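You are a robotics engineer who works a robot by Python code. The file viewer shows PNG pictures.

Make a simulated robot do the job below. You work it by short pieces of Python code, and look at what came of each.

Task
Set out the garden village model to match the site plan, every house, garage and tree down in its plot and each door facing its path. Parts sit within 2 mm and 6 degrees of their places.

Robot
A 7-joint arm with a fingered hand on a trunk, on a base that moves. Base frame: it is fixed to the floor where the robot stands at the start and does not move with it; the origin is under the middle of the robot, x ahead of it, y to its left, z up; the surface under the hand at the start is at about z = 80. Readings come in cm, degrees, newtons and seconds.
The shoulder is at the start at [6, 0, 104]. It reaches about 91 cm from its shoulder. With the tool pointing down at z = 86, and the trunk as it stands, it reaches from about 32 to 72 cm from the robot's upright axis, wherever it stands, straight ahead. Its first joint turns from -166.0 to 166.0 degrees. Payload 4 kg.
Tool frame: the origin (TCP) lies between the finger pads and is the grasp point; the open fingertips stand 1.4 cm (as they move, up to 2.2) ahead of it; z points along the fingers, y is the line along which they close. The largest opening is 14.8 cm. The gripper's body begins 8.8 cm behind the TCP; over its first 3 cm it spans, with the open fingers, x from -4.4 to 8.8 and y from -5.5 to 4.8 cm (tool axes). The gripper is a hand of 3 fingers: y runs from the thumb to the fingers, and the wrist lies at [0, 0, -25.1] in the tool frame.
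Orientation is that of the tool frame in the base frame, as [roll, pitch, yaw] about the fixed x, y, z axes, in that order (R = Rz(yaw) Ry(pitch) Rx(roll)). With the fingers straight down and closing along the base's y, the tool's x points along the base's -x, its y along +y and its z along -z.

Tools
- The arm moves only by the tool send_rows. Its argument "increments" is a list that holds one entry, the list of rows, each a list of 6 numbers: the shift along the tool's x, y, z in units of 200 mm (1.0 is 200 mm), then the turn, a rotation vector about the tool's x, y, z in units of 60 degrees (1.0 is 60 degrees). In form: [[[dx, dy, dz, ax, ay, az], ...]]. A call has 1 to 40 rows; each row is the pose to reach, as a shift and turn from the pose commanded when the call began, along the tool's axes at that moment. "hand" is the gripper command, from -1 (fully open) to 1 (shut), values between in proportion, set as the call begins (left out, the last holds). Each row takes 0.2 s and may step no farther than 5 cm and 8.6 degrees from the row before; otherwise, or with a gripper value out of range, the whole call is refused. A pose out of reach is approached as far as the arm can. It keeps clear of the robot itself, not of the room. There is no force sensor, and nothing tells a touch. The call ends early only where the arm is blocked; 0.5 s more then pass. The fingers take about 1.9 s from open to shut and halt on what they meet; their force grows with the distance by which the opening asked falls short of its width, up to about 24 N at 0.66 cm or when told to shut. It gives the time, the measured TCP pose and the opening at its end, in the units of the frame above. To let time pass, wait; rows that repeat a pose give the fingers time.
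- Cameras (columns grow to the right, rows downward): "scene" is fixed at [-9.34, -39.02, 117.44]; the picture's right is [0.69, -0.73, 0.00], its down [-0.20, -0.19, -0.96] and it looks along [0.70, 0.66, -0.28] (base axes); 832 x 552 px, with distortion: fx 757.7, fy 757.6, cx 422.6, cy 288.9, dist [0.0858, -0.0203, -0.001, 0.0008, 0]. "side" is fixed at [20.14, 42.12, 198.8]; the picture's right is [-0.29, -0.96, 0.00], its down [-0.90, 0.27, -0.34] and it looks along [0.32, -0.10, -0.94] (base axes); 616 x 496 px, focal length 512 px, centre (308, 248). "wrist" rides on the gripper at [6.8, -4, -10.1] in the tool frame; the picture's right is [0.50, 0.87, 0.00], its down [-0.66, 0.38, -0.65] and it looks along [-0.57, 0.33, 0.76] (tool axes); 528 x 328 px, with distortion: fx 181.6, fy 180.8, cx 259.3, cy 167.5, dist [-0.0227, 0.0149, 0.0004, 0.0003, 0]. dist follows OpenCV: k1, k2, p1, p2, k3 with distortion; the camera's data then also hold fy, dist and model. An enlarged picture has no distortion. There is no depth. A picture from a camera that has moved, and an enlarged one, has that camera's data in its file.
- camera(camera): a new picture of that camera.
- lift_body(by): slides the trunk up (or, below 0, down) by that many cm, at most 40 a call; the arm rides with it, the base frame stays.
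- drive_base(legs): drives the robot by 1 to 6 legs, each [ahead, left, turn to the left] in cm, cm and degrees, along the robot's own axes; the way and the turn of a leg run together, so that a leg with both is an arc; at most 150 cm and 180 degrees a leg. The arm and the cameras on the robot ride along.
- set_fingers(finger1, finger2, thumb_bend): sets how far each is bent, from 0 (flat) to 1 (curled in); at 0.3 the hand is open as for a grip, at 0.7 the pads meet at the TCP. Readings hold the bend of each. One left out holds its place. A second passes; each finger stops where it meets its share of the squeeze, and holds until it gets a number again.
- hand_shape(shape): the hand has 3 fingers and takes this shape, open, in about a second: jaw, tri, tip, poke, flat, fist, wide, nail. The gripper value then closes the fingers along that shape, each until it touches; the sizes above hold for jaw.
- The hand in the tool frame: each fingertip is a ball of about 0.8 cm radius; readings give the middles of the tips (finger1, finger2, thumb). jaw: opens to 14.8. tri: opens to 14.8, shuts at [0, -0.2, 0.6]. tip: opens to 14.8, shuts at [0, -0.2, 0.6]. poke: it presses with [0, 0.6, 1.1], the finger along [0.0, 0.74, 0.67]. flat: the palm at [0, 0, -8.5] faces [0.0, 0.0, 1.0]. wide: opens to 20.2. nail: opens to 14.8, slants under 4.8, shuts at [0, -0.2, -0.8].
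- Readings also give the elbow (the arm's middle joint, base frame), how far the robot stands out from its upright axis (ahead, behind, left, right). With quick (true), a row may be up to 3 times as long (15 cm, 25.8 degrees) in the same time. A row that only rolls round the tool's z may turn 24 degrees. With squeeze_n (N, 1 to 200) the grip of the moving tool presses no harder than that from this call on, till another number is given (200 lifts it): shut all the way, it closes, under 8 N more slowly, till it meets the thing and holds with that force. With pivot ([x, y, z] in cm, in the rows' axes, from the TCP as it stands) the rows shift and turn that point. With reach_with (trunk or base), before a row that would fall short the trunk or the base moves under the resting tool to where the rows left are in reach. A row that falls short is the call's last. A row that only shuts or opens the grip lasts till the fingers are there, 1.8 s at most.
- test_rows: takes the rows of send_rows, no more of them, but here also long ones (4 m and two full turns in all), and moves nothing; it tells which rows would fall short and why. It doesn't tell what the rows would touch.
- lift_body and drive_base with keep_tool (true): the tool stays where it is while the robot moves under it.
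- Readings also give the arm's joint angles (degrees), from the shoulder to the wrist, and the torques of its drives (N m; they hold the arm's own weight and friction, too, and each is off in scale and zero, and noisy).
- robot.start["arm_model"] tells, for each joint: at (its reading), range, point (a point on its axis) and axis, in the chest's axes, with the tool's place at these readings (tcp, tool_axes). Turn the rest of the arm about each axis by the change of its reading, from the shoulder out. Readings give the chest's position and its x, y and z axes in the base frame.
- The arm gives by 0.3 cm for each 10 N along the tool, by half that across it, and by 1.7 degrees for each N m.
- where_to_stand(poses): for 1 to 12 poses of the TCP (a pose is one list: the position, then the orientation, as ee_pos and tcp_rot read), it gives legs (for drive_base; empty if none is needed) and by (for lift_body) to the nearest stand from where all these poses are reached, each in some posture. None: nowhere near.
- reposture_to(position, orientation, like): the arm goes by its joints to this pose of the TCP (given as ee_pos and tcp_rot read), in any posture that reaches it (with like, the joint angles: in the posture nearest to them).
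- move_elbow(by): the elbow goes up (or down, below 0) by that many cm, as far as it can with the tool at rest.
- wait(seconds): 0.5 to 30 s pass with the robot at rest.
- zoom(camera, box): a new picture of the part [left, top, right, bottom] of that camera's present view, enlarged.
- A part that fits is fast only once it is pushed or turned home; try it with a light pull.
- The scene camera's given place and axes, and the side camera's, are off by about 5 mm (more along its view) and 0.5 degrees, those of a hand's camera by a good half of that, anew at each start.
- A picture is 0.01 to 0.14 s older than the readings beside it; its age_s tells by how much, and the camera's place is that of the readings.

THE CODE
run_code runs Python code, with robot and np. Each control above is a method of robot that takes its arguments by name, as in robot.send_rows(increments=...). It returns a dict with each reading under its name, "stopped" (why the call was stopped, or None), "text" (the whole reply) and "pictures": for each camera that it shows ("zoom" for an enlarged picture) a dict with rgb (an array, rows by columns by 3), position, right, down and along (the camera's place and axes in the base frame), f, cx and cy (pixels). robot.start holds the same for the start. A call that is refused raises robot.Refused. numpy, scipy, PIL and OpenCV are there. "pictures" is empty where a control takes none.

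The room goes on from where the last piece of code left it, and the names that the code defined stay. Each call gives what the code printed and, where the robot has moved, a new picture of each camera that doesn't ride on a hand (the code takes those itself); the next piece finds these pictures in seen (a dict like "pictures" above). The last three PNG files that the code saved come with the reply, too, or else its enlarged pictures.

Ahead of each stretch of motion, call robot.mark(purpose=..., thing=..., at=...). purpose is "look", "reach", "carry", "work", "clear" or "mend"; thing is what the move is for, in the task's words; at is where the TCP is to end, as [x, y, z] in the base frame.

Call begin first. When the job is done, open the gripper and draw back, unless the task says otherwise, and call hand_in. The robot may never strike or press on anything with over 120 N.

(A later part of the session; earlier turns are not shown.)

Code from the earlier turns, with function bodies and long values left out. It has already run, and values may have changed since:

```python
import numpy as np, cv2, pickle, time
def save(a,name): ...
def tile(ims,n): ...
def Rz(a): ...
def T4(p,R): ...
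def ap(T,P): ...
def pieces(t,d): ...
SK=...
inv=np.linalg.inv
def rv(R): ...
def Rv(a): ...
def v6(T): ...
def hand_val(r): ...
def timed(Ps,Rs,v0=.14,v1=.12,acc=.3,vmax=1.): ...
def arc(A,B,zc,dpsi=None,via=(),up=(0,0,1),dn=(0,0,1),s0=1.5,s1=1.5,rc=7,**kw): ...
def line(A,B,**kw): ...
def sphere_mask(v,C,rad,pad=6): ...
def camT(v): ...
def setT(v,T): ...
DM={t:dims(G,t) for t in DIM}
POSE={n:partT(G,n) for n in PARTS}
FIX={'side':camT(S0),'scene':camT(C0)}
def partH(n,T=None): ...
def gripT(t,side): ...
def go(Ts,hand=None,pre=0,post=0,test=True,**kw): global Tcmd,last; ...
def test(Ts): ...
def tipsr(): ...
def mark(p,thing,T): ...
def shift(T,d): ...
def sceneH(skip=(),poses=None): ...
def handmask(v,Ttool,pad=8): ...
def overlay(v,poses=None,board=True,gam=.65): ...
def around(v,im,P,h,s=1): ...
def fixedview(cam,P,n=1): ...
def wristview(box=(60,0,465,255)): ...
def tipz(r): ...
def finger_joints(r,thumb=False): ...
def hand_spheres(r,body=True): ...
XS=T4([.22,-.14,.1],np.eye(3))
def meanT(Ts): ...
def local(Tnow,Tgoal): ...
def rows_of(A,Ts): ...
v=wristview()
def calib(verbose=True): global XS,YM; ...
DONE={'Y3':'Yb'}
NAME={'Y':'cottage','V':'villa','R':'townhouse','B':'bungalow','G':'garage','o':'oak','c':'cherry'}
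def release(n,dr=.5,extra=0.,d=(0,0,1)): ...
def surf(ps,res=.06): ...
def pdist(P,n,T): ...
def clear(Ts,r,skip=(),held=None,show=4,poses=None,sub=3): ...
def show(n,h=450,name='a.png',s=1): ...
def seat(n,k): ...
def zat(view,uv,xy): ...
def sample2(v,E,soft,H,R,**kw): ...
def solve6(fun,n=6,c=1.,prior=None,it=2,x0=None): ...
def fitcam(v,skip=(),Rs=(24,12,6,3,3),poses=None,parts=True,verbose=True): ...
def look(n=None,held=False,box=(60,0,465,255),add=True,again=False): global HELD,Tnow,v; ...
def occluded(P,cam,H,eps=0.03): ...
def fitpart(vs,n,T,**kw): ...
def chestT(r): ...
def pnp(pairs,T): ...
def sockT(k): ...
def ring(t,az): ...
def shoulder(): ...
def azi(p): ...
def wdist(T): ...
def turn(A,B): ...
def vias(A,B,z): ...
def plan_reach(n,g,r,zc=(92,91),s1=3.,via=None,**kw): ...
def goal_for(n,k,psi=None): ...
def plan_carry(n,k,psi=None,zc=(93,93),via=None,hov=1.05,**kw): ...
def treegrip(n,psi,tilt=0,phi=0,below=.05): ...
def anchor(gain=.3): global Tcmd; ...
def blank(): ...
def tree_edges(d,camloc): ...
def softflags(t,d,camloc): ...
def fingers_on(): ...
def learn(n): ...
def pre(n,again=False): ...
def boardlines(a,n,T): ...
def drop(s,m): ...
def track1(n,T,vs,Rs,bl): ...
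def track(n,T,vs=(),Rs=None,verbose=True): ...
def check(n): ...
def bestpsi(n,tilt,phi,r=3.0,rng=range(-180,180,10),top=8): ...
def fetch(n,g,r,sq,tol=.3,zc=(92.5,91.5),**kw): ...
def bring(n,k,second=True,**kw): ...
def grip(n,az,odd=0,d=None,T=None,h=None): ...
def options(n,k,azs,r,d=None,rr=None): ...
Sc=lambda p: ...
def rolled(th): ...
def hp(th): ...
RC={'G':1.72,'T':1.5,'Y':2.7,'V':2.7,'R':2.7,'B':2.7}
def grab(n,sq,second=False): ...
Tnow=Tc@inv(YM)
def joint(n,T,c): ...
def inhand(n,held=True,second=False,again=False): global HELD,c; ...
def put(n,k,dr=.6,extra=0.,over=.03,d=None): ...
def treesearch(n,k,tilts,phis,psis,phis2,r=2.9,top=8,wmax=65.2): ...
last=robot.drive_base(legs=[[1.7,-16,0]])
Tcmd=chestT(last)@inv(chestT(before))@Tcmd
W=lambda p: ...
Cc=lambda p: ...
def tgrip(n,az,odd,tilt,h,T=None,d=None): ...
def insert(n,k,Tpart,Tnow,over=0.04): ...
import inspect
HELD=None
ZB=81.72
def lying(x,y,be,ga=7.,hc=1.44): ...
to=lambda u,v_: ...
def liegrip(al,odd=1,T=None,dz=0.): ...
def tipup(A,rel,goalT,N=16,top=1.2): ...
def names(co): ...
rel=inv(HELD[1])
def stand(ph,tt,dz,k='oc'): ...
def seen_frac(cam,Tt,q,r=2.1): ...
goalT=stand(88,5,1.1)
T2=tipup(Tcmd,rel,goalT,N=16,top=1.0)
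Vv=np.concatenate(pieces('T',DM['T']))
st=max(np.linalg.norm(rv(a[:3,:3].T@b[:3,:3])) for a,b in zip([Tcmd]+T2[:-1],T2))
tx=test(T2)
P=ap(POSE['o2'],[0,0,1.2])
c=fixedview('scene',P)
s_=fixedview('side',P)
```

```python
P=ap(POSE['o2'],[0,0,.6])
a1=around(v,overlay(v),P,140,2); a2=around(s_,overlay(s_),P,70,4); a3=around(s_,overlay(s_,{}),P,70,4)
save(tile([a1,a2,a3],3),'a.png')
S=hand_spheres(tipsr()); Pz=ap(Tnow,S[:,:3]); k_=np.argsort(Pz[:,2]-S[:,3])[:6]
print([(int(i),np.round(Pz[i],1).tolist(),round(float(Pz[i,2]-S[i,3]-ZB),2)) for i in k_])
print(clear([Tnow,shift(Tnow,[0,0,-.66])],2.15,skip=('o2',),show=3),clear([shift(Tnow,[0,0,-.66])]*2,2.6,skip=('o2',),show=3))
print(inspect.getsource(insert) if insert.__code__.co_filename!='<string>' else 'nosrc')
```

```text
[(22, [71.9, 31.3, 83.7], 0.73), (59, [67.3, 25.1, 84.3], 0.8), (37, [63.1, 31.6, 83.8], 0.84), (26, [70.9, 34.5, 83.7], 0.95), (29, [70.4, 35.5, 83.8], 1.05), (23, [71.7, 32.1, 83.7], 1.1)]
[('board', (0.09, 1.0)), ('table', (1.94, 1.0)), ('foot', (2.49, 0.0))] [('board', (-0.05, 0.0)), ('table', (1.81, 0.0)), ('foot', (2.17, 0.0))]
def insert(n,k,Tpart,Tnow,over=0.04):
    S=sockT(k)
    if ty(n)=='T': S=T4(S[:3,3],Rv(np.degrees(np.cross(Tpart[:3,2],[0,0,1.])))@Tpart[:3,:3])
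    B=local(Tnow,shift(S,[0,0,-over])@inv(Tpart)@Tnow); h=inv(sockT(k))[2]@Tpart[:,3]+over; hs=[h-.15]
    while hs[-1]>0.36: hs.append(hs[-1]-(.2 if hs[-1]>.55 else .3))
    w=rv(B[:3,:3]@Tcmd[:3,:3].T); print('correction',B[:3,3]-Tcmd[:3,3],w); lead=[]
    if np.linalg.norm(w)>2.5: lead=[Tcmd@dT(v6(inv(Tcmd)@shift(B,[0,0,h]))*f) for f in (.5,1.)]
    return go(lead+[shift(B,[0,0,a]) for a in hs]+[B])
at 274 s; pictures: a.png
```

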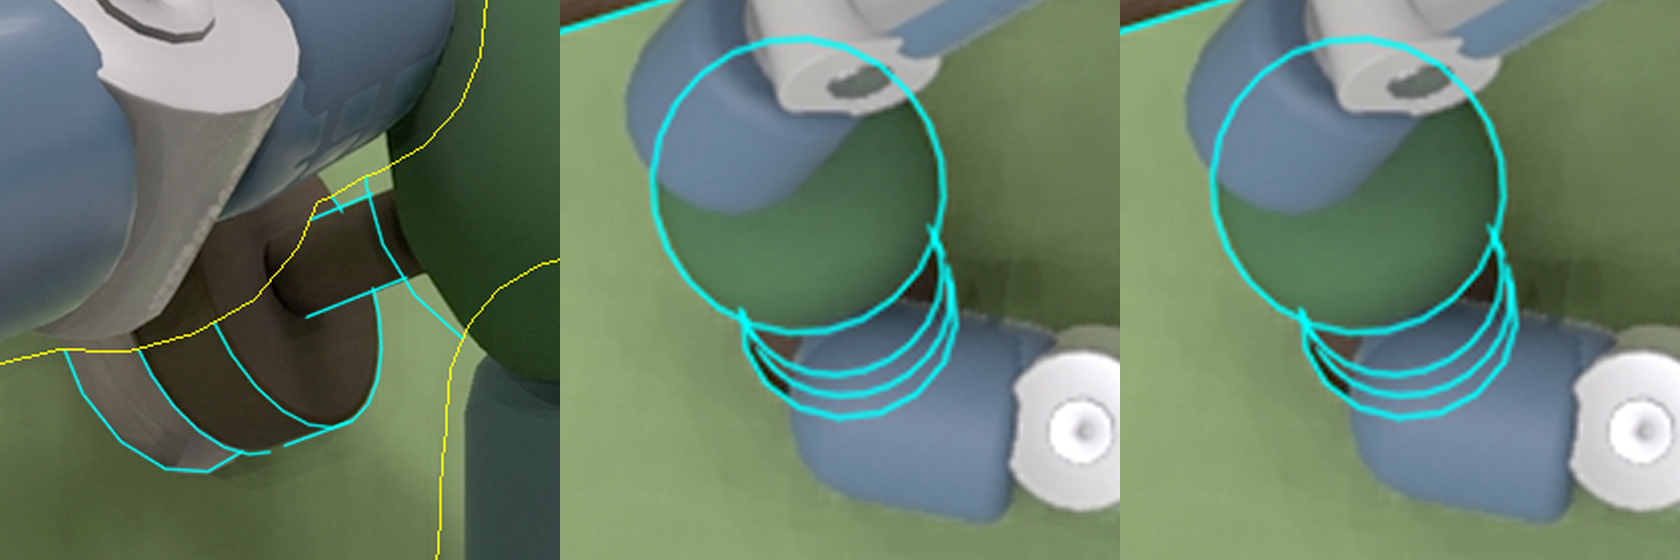

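```python
E=v6(inv(sockT('oc'))@POSE['o2'])
dl=sockT('oc')[:3,:3]@np.array([-E[0],-.015-E[1],0])
B=local(Tnow,shift(Tnow,dl+[0,0,-.66]))
mark('mend','fallen oak tree',B)
go([shift(B,[0,0,.45]),shift(B,[0,0,.25]),shift(B,[0,0,.1]),B]); anchor()
inhand('o2',second=False); seat('o2','oc')
print('crown centre in tool',ap(HELD[1],[0,0,3.215]),'axis',HELD[1][:3,2])
P=ap(POSE['o2'],[0,0,.6]); s_=fixedview('side',P)
save(tile([around(v,overlay(v),P,140,2),around(v,blank() if False else np.clip((v.rgb/255.)**.6*255,0,255).astype(np.uint8),P,140,2),around(s_,overlay(s_),P,70,4)],3),'b.png')
```

```text
rows 4 t 274.9 stopped None pos [68.0, 35.81, 85.07] err [ 0.13 -0.05  0.09] [-0.12 -0.08  0.09] tips r [2.23, 2.25, 2.03] q [21.5, 67.2, 7.6, 76.1, 65.5, 84.9, -82.0]
cam fit n 1035 med 0.57 inl 0.67
cam vs predicted [-0.09  0.01 -0.07] [ 0.05  0.11 -0.02]
o2 track n 168 [] scores [114, 114, 114] med 0.42 inl 0.79
o2 shift from expected [ 0.02  0.02 -0.02  1.4   0.57  0.  ]
o2 in socket oc [-0.02  0.01  0.44 -6.18  2.18  0.  ]
crown centre in tool [-0.03  0.05  0.71] axis [ 0.85  0.51 -0.1 ]
at 275 s; pictures: scene, side, a.png, b.png
```

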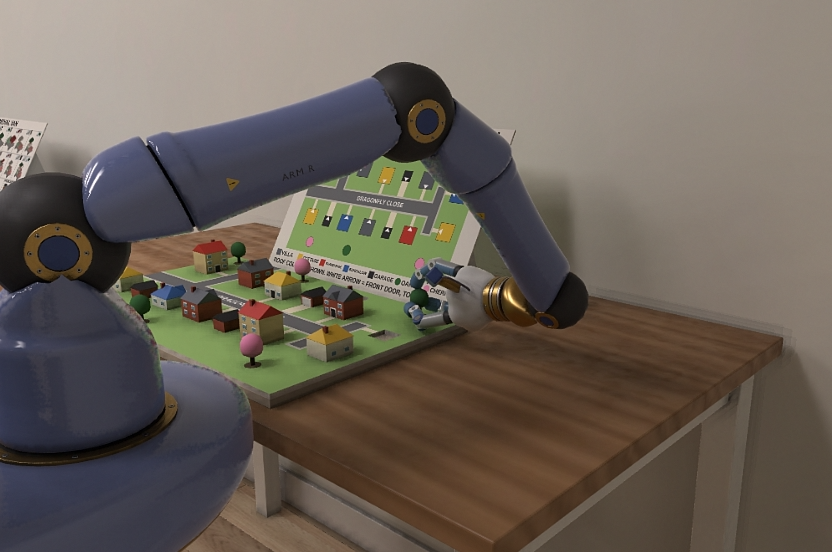

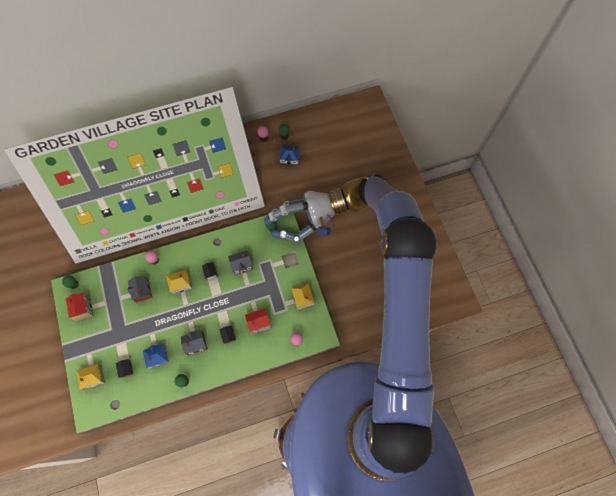

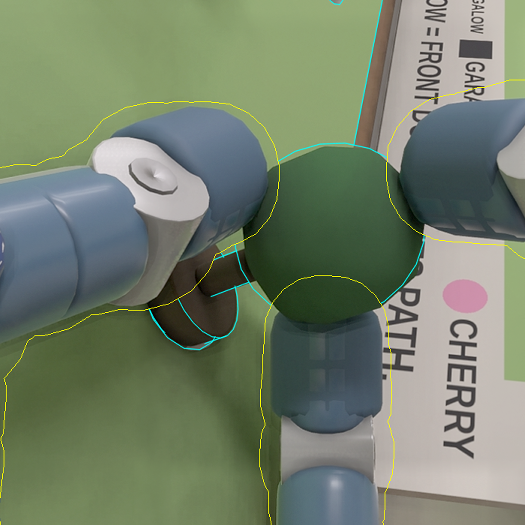

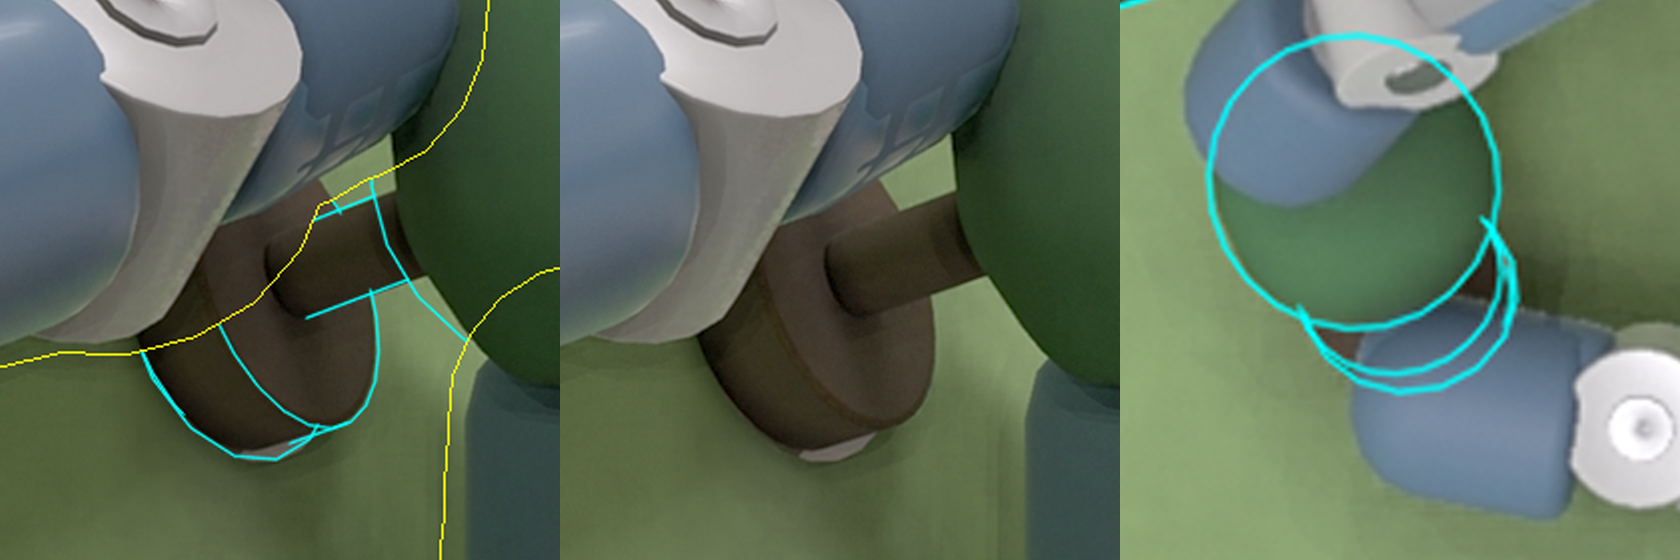

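```python
mark('clear','oak tree',Tcmd)
go([Tcmd],hand=hand_val(2.75)); anchor()
HELD=None; Tprev=POSE['o2'].copy()
POSE['o2']=T4(sockT('oc')[:3,3],Rv(np.degrees(np.cross(Tprev[:3,2],[0,0,1.])))@Tprev[:3,:3])
look()
P=ap(POSE['o2'],[0,0,2.]); s_=fixedview('side',P); c=fixedview('scene',P)
save(tile([around(v,overlay(v),P,240,1),around(c,overlay(c),P,120,2),around(s_,overlay(s_),P,80,3)],3),'b.png')
```

```text
rows 1 t 276.0 stopped None pos [68.01, 35.81, 85.05] err [ 0.1  -0.04  0.05] [-0.08 -0.06  0.07] tips r [2.71, 2.67, 2.59] q [21.5, 67.2, 7.6, 76.0, 65.5, 84.9, -81.9]
cam fit n 1106 med 0.57 inl 0.68
cam vs predicted [-0.08  0.02 -0.11] [ 0.06  0.11 -0.04]
at 276 s; pictures: scene, side, b.png
```

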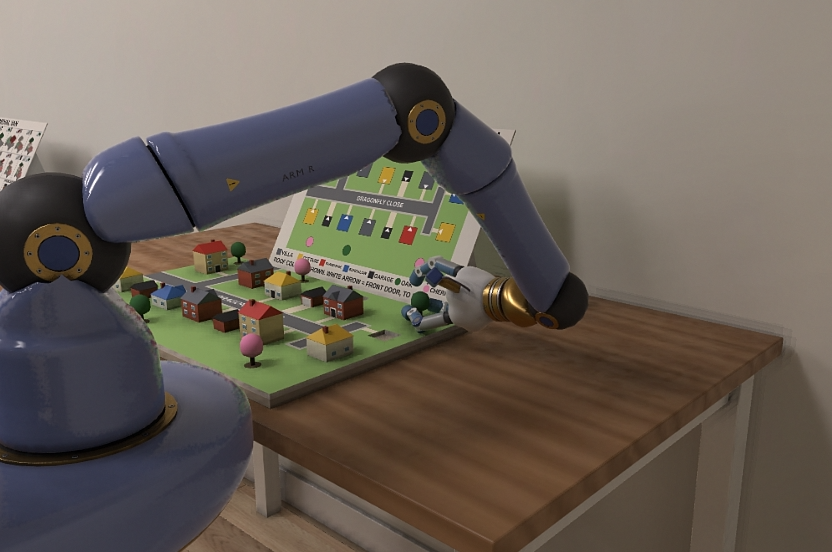

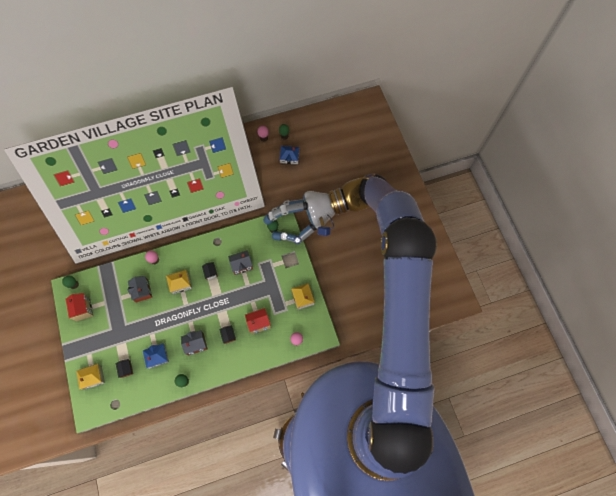

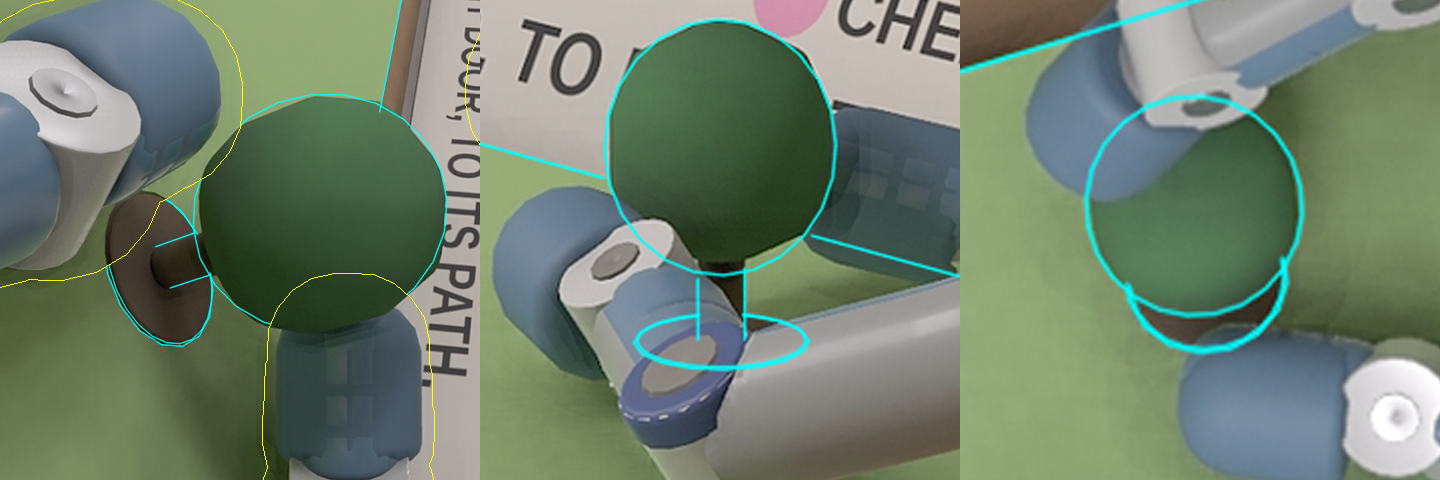

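```python
DONE['o2']='oc'
zt=Tcmd[:3,2]; ax=np.cross(zt,[0,0,-1.]); ax/=np.linalg.norm(ax)
Tb=[T4(Tcmd[:3,3]-zt*b+[0,0,u],Rv(ax*a)@Tcmd[:3,:3]) for b,u,a in ((.5,.05,1),(1.5,.25,4),(2.6,.8,9),(3.4,1.6,14),(3.8,2.2,17))]
off=Tnow@inv(inv(XS)@Tcmd)
print(clear([off@inv(XS)@T for T in [Tcmd]+Tb],2.7,skip=('table',),show=3), clear([off@inv(XS)@T for T in Tb],2.7,skip=('table',),show=3))
g=tgrip('B1',0,-1,-14,1.85)
for zc,via in (((89,89.5),()),((89,89.5),[(76,26,89.5)])):
    Tr=arc(Tb[-1],XS@g,zc,via=via,up=np.array([.3,-.5,.8]),dn=-g[:3,2],s0=.5,s1=3.0,rc=6)
    print(len(Tr),test(Tb+Tr)); print(np.round([T[:3,3] for T in Tr],1).tolist()); print([round(float(np.degrees(np.arccos(-T[2,2])))) for T in Tr],[round(wdist(T),1) for T in Tr])
    print(clear([inv(XS)@T for T in [Tb[-1]]+Tr],4.2,show=6))
p=tgrip('B1',0,-1,-14,1.85,T=sockT('Ba')); print(clear([p,shift(p,[0,0,4])],4.0,skip=('B1',),show=5))
```

```text
[('board', (-0.07, 0.0)), ('o2', (0.27, 1.0)), ('foot', (2.1, 0.0))] [('board', (0.17, 0.0)), ('o2', (0.27, 0.0)), ('foot', (2.18, 0.0))]
17 every row is in reach
fingertips at the last pose, as now bent (base frame): [[85.8, 29.4, 81.5], [88.4, 25.8, 82.4], [84.0, 25.1, 81.4]]
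[[68.3, 31.7, 88.6], [69.4, 31.3, 88.9], [70.6, 30.9, 89.0], [71.9, 30.6, 89.1], [73.2, 30.2, 89.2], [74.7, 29.8, 89.2], [76.2, 29.4, 89.2], [77.7, 29.1, 89.3], [79.0, 28.7, 89.3], [80.3, 28.4, 89.3], [81.6, 28.1, 89.0], [82.9, 27.7, 88.5], [84.3, 27.3, 87.4], [85.1, 27.0, 85.7], [85.5, 26.9, 84.3], [85.8, 26.8, 83.2], [85.9, 26.7, 82.4]]
[61, 58, 55, 50, 43, 36, 29, 22, 17, 13, 12, 13, 14, 14, 14, 14, 14] [55.8, 56.5, 57.2, 57.8, 58.4, 59.0, 59.7, 60.4, 61.1, 61.9, 62.7, 63.6, 64.6, 65.3, 65.5, 65.7, 65.8]
[('table', (0.29, 17.0)), ('B1', (0.56, 17.0)), ('o1', (0.66, 17.0)), ('sign', (1.37, 12.0)), ('foot', (2.65, 15.3)), ('board', (2.81, 0.0))]
17 every row is in reach
fingertips at the last pose, as now bent (base frame): [[85.8, 29.4, 81.5], [88.4, 25.8, 82.4], [84.0, 25.1, 81.4]]
[[68.2, 31.6, 88.6], [69.2, 30.8, 88.9], [70.3, 30.0, 89.1], [71.4, 29.2, 89.2], [72.7, 28.4, 89.3], [74.1, 27.6, 89.4], [75.7, 27.0, 89.4], [77.2, 26.6, 89.5], [78.7, 26.6, 89.5], [80.2, 26.7, 89.5], [81.6, 26.9, 89.3], [83.0, 27.1, 88.8], [84.4, 27.1, 87.5], [85.2, 27.0, 85.7], [85.5, 26.9, 84.3], [85.8, 26.8, 83.2], [85.9, 26.7, 82.4]]
[61, 58, 55, 50, 43, 36, 29, 22, 17, 13, 12, 13, 14, 14, 14, 14, 14] [55.8, 56.5, 57.2, 57.8, 58.4, 59.0, 59.6, 60.3, 61.0, 61.8, 62.8, 63.7, 64.7, 65.3, 65.5, 65.7, 65.8]
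[('table', (0.29, 17.0)), ('B1', (0.56, 17.0)), ('o1', (0.66, 17.0)), ('sign', (1.76, 13.0)), ('foot', (2.65, 15.3)), ('board', (2.81, 0.0))]
[('board', (-0.34, 0.0)), ('table', (1.51, 0.0)), ('o2', (2.38, 0.0)), ('V1', (2.42, 0.0)), ('Y3', (2.6, 0.3))]
at 276 s; pictures: scene, side
```

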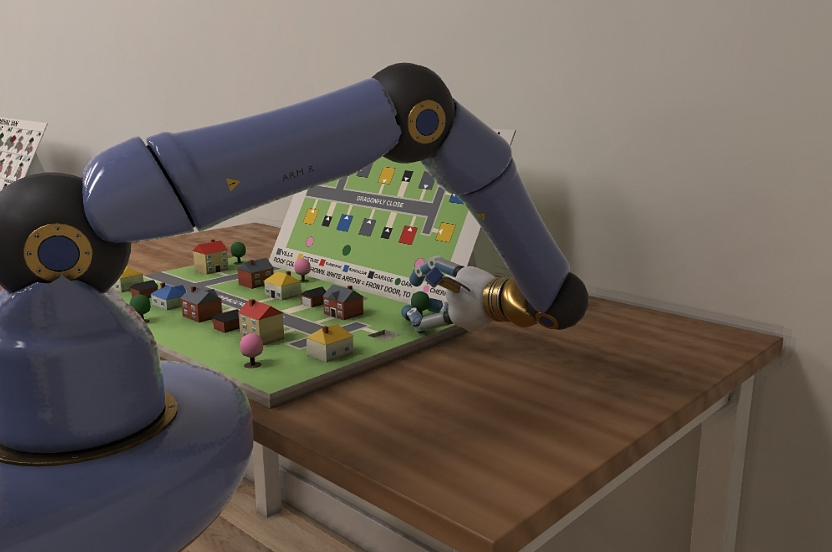

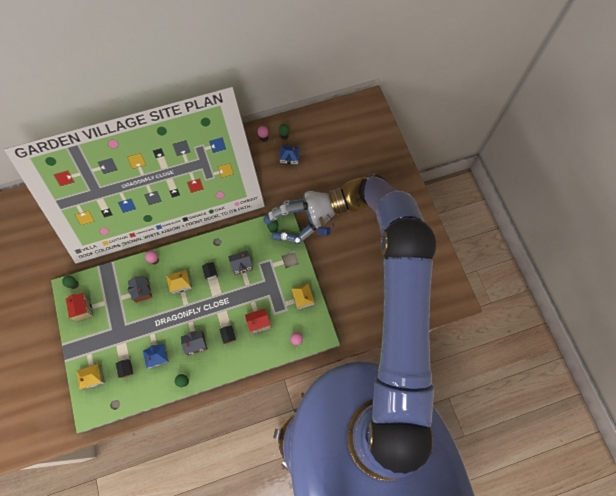

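```python
mark('clear','oak tree',Tb[-1]); go(Tb); assert last['stopped'] is None
rel=inv(POSE['B1'])@g
mark('reach',NAME['B'],XS@g); go(Tr,hand=hand_val(4.2)); anchor(); assert last['stopped'] is None
pre('B1'); e=v6(inv(POSE['B1']@rel)@Tnow); print('tool against the grip pose',e)
tp=ap(inv(POSE['B1'])@Tnow,np.array(last['fingertips'])); print(np.round(tp,2))
P=ap(POSE['B1'],[0,0,2.]); c=fixedview('scene',P)
save(tile([around(v,overlay(v),P,440,1),around(c,overlay(c),P,220,2)],2),'a.png')
```

```text
rows 5 t 277.5 stopped None pos [67.9, 32.08, 87.98] err [ 0.09 -0.04 -0.02] [ 0.25 -0.19 -0.02] tips r [2.71, 2.74, 2.59] q [18.8, 54.9, 1.3, 80.1, 58.2, 79.6, -75.5]
rows 17 t 281.3 stopped None pos [85.96, 26.81, 82.32] err [ 0.03  0.07 -0.12] [0.08 0.04 0.16] tips r [4.19, 4.13, 4.19] q [-7.5, 75.3, -26.1, 27.7, 21.1, 66.4, -41.0]
cam fit n 373 med 0.43 inl 0.73
cam vs predicted [-0.08  0.03 -0.03] [-0.    0.03 -0.08]
B1 fit n [314] med 0.32 inl 0.84
B1 on the table, shift [ 0.   -0.   -0.04]
learned 376 edge points
tool against the grip pose [ 0.13 -0.01  0.13 -0.02  0.11 -0.11]
[[ 2.78 -3.68  1.19]
 [-3.27 -0.12  2.66]
 [ 2.76  3.59  1.24]]
at 281 s; pictures: scene, side, a.png
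```

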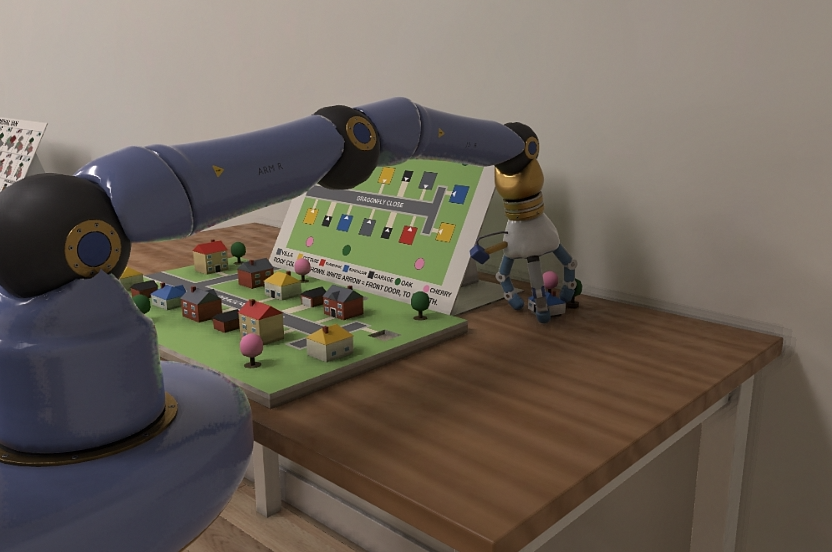

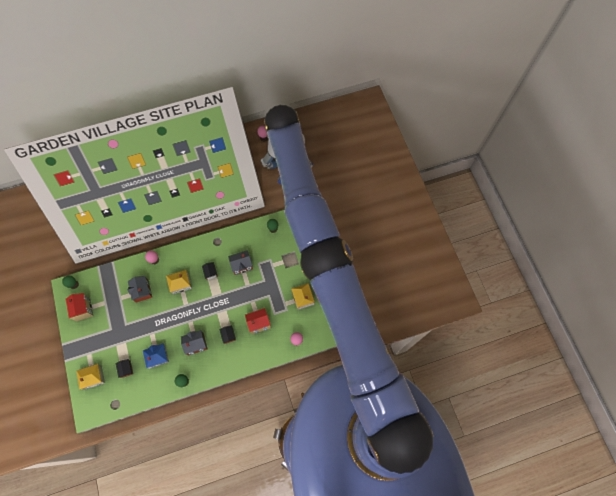

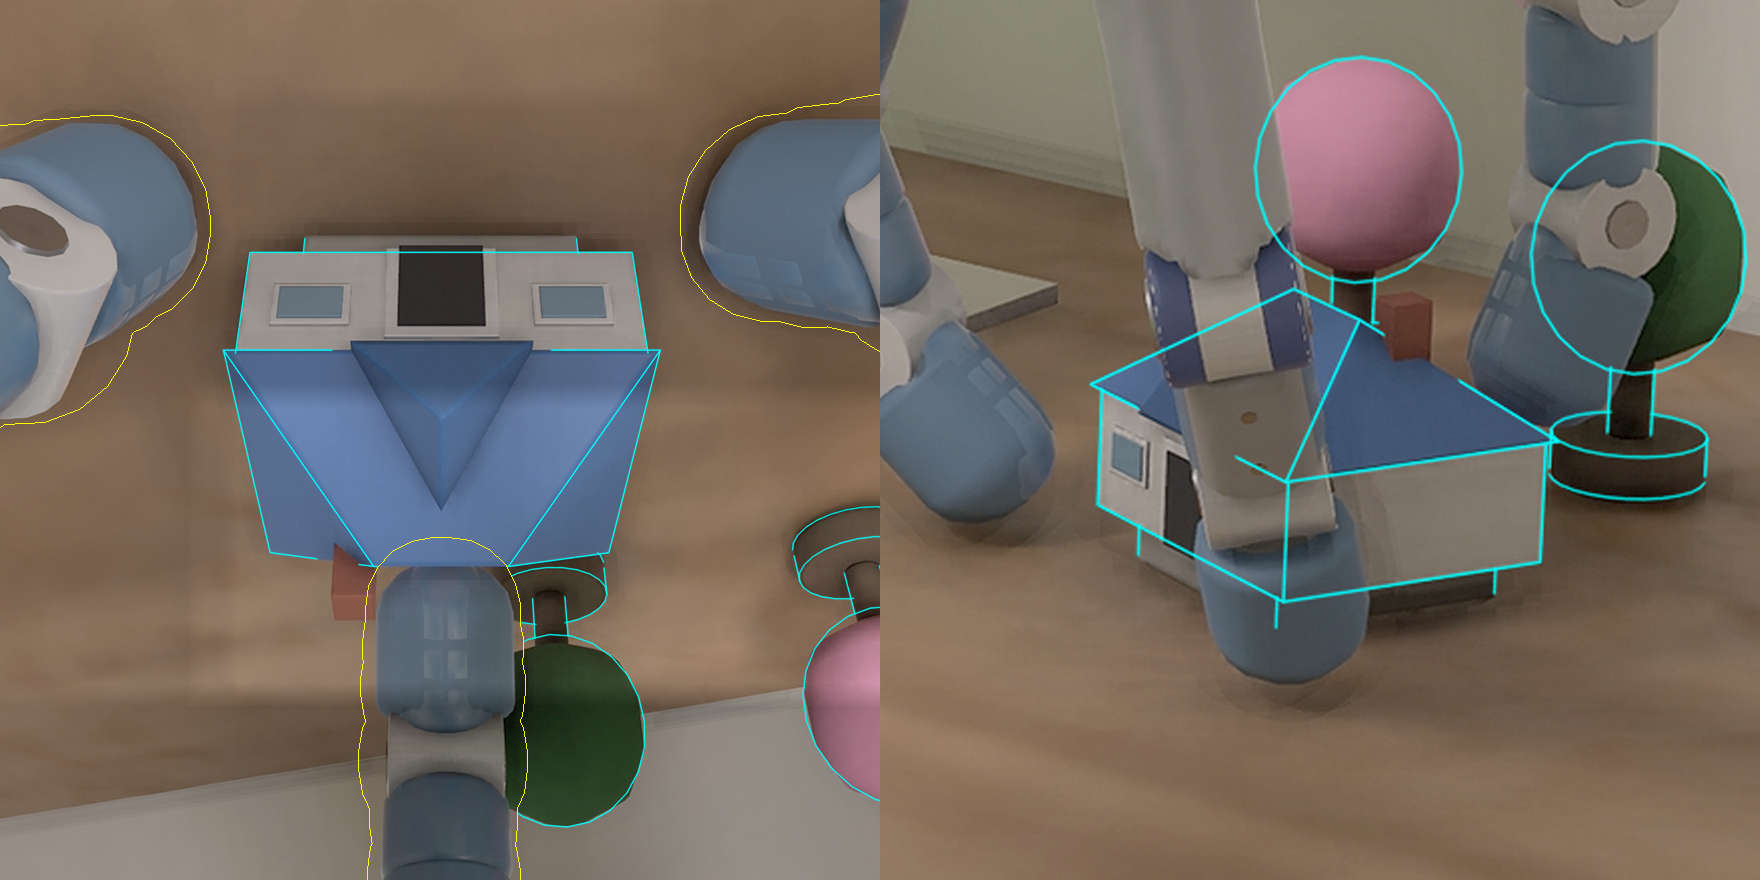

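```python
B=local(Tnow,POSE['B1']@rel); print(B[:3,3]-Tcmd[:3,3])
go([B,B,B,B,B],hand=hand_val(RC['B']),squeeze_n=5); anchor()
inhand('B1',held=False,second=True)
print(last['fingertips'],np.round(tipsr(),2))
S=hand_spheres(tipsr()); Pz=ap(inv(HELD[1]),S[:,:3]); print('low',(Pz[:,2]-S[:,3]).min())
```

```text
[ 0.06 -0.08  0.16]
rows 5 t 282.3 stopped None pos [86.08, 26.73, 82.41] err [ 0.08  0.06 -0.15] [ 0.25 -0.06  0.17] tips r [3.18, 3.35, 3.26] q [-7.3, 75.6, -26.1, 26.7, 21.1, 67.0, -40.9]
too little of the scene in view: camera pose from the readings
cam vs predicted [0. 0. 0.] [0. 0. 0.]
B1 track n 329 [] scores [307, 307, 308] med 0.1 inl 0.98
B1 shift from expected [-0.07 -0.04 -0.04 -0.59 -0.21 -0.75]
  scene camera: n 169 inl 0.81 depth shift -0.09 used
  tips in its frame [[2.08, -2.76, 1.37], [-2.74, -0.07, 2.63], [2.02, 2.83, 1.37]]
[[2.75, 1.6, 0.62], [-2.91, 1.66, 0.6], [-0.01, -3.26, 0.65]] [3.18 3.35 3.26]
low 0.32821001454540033
at 282 s; pictures: scene, side, a.png
```

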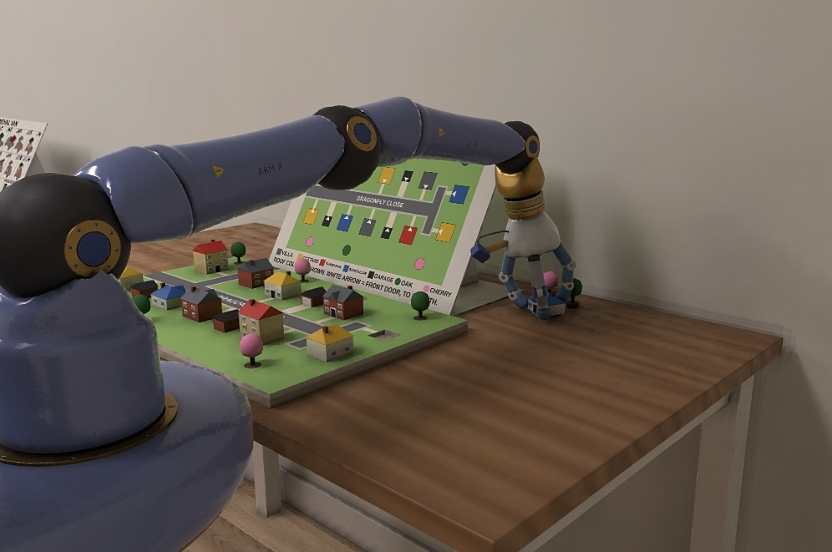

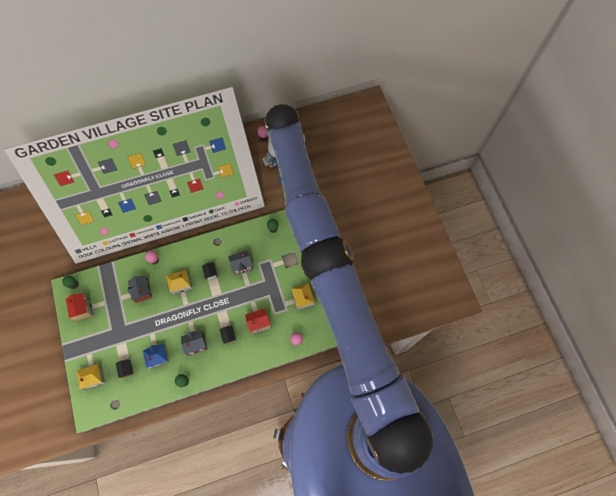

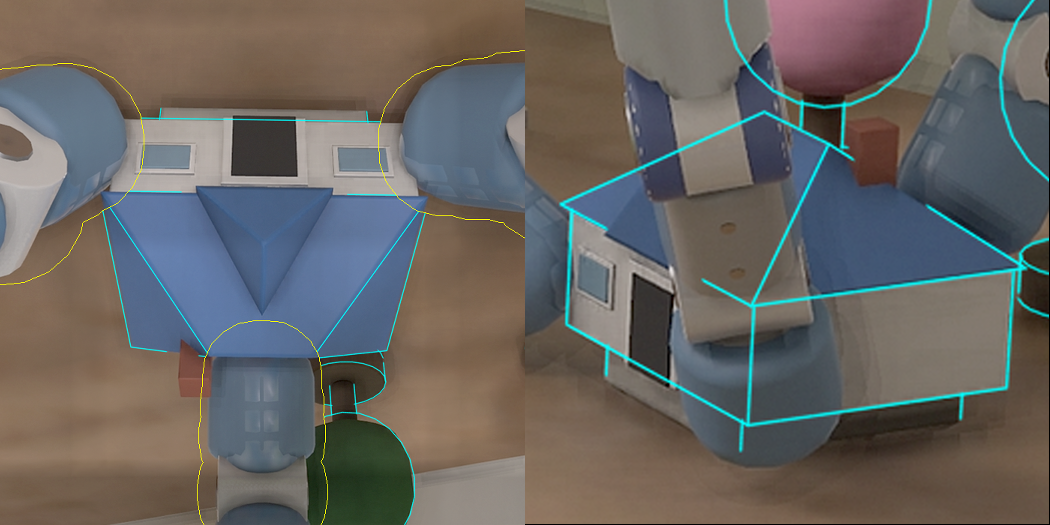

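```python
for via in ([(65,26.5,86.2)],):
    Ts,ok,goal=plan_carry('B1','Ba',zc=(86.2,86.2),up=-Tcmd[:3,2],via=via)
    print(ok,clear([inv(XS)@T for T in Ts],3.3,held=HELD,skip=('table',),show=6))
    print(np.round([T[:3,3] for T in Ts],1).tolist())
    Vv=np.concatenate(pieces('B',DM['B'])); print('low over the board',[float(round(ap(inv(XS)@T@HELD[1],Vv)[:,2].min()-ZB,2)) for T in Ts])
    print([round(wdist(T),1) for T in Ts])
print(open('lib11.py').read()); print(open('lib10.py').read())
```

```text
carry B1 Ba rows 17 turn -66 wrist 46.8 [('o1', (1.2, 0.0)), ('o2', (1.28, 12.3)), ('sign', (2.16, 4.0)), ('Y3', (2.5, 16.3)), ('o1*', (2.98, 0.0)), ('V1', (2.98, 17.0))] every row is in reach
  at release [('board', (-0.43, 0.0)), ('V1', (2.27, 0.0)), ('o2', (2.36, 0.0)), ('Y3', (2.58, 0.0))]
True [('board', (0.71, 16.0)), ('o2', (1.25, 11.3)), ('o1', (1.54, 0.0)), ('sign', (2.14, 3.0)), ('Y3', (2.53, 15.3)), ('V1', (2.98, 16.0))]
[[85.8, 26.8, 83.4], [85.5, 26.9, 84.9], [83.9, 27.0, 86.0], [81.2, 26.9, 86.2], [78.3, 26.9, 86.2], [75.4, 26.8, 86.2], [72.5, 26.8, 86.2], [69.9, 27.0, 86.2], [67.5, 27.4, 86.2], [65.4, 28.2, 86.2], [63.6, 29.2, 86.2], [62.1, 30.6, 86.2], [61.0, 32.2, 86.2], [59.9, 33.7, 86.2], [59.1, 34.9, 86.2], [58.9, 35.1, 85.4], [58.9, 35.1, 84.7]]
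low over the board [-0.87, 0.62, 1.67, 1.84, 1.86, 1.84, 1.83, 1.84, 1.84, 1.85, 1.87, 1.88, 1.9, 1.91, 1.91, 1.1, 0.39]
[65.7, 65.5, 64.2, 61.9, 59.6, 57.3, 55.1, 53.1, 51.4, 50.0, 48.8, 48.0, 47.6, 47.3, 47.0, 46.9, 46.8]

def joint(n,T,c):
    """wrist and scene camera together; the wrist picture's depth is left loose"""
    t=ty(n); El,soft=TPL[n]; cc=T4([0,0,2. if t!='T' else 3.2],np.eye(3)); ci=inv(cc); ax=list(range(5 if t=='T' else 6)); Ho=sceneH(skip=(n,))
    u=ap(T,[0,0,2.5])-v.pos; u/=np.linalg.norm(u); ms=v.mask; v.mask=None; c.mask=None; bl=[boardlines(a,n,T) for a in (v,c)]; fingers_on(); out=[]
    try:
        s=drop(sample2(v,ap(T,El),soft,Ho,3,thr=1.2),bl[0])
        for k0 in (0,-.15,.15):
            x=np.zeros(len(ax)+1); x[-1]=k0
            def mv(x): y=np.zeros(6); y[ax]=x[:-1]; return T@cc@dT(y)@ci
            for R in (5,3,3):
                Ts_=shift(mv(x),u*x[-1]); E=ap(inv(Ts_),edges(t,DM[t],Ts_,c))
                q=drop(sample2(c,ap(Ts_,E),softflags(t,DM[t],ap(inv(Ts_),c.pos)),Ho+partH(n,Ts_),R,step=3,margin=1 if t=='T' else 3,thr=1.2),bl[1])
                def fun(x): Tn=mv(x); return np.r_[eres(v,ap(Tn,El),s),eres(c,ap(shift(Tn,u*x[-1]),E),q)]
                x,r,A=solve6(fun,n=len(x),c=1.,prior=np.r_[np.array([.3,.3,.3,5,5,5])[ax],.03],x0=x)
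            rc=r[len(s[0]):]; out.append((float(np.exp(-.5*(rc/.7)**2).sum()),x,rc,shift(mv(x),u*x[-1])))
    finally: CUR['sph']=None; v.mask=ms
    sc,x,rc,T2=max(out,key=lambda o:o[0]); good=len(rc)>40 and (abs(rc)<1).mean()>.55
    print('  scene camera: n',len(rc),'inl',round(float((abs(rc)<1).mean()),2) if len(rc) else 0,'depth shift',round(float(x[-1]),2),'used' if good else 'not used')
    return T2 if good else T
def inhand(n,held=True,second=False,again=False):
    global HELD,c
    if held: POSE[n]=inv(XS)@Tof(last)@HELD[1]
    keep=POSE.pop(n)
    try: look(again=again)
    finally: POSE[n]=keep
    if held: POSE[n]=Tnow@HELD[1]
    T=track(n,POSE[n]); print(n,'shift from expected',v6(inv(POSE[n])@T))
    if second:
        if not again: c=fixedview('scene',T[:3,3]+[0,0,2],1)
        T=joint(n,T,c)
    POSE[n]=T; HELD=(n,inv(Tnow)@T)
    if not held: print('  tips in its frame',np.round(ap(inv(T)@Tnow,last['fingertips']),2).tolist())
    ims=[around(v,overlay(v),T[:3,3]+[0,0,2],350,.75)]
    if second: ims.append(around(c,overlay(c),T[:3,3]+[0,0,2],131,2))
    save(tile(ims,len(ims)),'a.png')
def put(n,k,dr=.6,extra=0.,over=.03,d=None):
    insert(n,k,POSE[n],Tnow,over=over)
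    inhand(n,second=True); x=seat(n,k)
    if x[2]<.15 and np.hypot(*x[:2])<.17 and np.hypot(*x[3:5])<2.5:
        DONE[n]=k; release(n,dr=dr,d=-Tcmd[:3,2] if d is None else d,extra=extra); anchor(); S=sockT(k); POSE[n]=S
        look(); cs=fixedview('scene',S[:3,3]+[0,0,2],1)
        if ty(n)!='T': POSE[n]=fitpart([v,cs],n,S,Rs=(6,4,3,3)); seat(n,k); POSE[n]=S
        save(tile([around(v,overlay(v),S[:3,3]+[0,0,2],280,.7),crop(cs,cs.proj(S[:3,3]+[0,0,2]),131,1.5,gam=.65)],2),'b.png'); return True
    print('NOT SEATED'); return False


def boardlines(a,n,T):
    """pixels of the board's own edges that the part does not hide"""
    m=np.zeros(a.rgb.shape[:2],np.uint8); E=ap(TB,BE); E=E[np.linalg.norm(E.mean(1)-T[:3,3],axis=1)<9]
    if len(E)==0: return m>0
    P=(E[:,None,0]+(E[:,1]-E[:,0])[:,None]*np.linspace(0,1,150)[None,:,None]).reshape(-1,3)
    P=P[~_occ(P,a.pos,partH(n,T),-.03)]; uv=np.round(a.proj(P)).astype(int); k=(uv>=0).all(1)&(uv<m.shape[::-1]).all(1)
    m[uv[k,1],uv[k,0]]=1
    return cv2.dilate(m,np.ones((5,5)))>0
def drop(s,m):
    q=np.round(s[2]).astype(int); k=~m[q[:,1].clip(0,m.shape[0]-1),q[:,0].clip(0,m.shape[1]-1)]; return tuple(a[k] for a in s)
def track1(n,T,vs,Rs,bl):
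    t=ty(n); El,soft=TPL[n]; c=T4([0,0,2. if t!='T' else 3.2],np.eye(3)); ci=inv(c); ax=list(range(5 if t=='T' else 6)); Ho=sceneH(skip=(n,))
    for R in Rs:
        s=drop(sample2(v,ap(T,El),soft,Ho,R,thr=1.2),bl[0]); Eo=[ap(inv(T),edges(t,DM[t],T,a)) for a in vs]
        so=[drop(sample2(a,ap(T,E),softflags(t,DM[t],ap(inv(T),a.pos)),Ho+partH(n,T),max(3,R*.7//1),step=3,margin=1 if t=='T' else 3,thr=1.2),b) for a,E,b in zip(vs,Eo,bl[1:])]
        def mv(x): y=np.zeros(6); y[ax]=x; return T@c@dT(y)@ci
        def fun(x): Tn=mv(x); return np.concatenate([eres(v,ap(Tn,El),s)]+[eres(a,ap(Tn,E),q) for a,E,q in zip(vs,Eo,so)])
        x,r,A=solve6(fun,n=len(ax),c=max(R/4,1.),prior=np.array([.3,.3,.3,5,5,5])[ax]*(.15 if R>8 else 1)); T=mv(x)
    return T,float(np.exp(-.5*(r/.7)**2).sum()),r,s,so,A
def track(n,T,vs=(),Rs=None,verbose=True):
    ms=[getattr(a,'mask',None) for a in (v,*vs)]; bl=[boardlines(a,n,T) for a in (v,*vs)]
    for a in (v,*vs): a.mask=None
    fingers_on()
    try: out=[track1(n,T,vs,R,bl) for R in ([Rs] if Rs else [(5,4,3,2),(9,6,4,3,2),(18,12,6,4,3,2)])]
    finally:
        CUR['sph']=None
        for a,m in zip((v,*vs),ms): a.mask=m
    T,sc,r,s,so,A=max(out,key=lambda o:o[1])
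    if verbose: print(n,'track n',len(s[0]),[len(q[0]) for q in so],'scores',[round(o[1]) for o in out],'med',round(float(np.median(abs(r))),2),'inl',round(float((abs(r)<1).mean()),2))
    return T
at 282 s; pictures: scene, side
```

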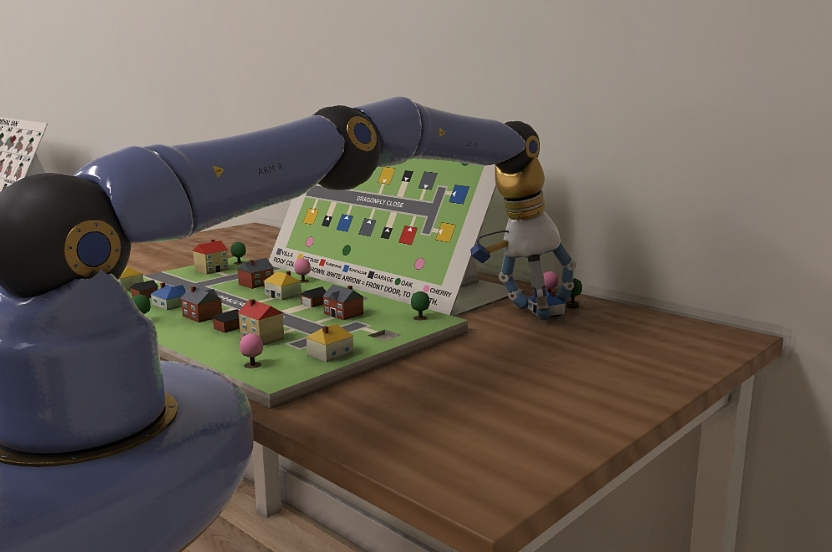

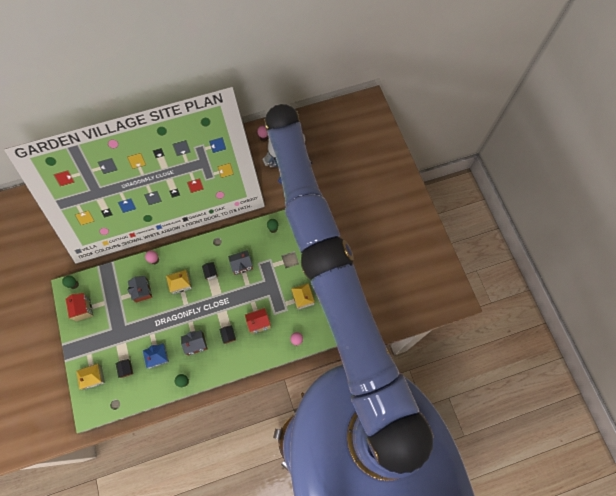

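```python
bring('B1','Ba',zc=(86.2,86.2),up=-Tcmd[:3,2],via=[(63,25.5,86.2)])
print(np.round(ap(inv(HELD[1]),last['fingertips']),2).tolist())
S=hand_spheres(tipsr()); Pz=ap(inv(HELD[1]),S[:,:3]); print('low',(Pz[:,2]-S[:,3]).min())
```

```text
carry B1 Ba rows 17 turn -66 wrist 46.8 [('o1', (1.2, 0.0)), ('o2', (2.01, 13.0)), ('sign', (2.3, 3.7)), ('Y3', (2.5, 16.3)), ('o1*', (2.98, 0.0)), ('V1', (2.98, 17.0))] every row is in reach
  at release [('board', (-0.43, 0.0)), ('V1', (2.27, 0.0)), ('o2', (2.36, 0.0)), ('Y3', (2.58, 0.0))]
rows 17 t 286.2 stopped None pos [58.92, 35.18, 84.58] err [-0.02  0.04 -0.07] [ 0.36 -0.08  0.14] tips r [3.31, 3.21, 3.26] q [-55.5, 45.8, -52.2, 103.0, 26.9, 51.3, 22.2]
cam fit n 1221 med 0.85 inl 0.56
cam vs predicted [-0.03  0.11  0.02] [-0.2   0.    0.12]
B1 track n 309 [] scores [275, 276, 276] med 0.15 inl 0.94
B1 shift from expected [-0.03 -0.04 -0.07 -0.12 -0.47  0.65]
  scene camera: n 255 inl 0.94 depth shift 0.0 used
B1 in socket Ba [ 0.09 -0.03  0.96 -0.25 -0.58  0.93]
[[2.17, -2.87, 1.54], [-2.56, -0.04, 2.63], [2.11, 2.84, 1.44]]
low 0.3617077017170176
at 286 s; pictures: scene, side, a.png
```

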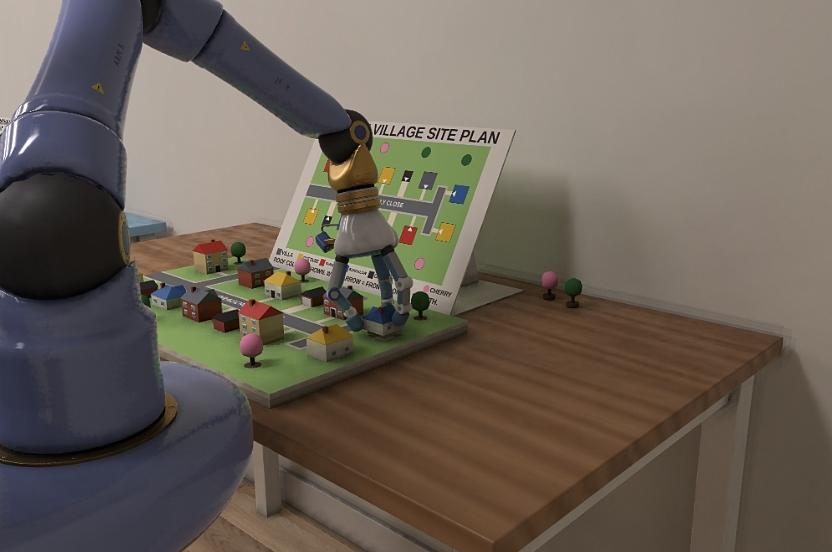

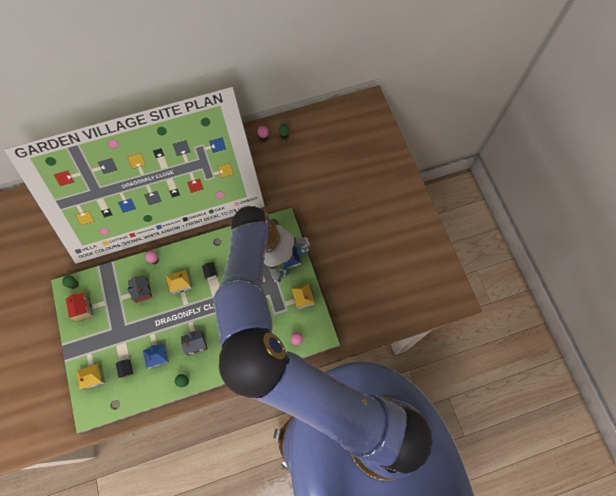

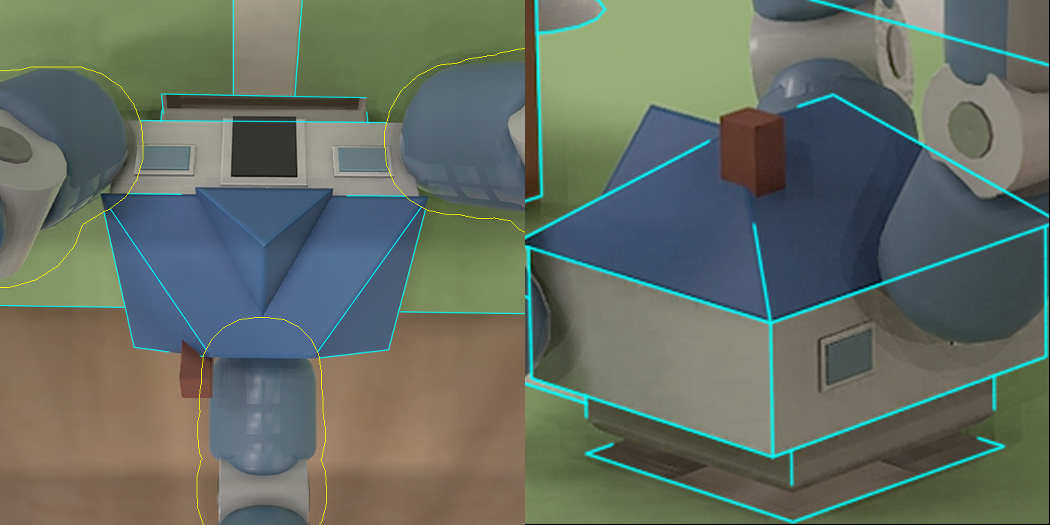

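```python
insert('B1','Ba',POSE['B1'],Tnow,over=-.33); anchor()
inhand('B1',second=True); x=seat('B1','Ba')
```

```text
correction [-0.   -0.07 -0.63] [-0.58  0.24 -0.93]
rows 3 t 287.1 stopped None pos [59.04, 35.13, 83.91] err [ 0.11  0.05 -0.09] [-0.05 -0.25 -0.18] tips r [3.32, 3.31, 3.26] q [-55.5, 47.0, -52.2, 102.6, 27.1, 51.4, 23.7]
cam fit n 1160 med 0.86 inl 0.57
cam vs predicted [-0.17  0.1   0.11] [-0.18 -0.04  0.19]
B1 track n 294 [] scores [257, 257, 257] med 0.14 inl 0.92
B1 shift from expected [ 0.01  0.02 -0.04  0.1  -0.51 -0.83]
  scene camera: n 241 inl 0.92 depth shift 0.01 used
B1 in socket Ba [ 0.    0.02  0.34 -0.17 -0.23 -1.03]
at 287 s; pictures: scene, side, a.png
```

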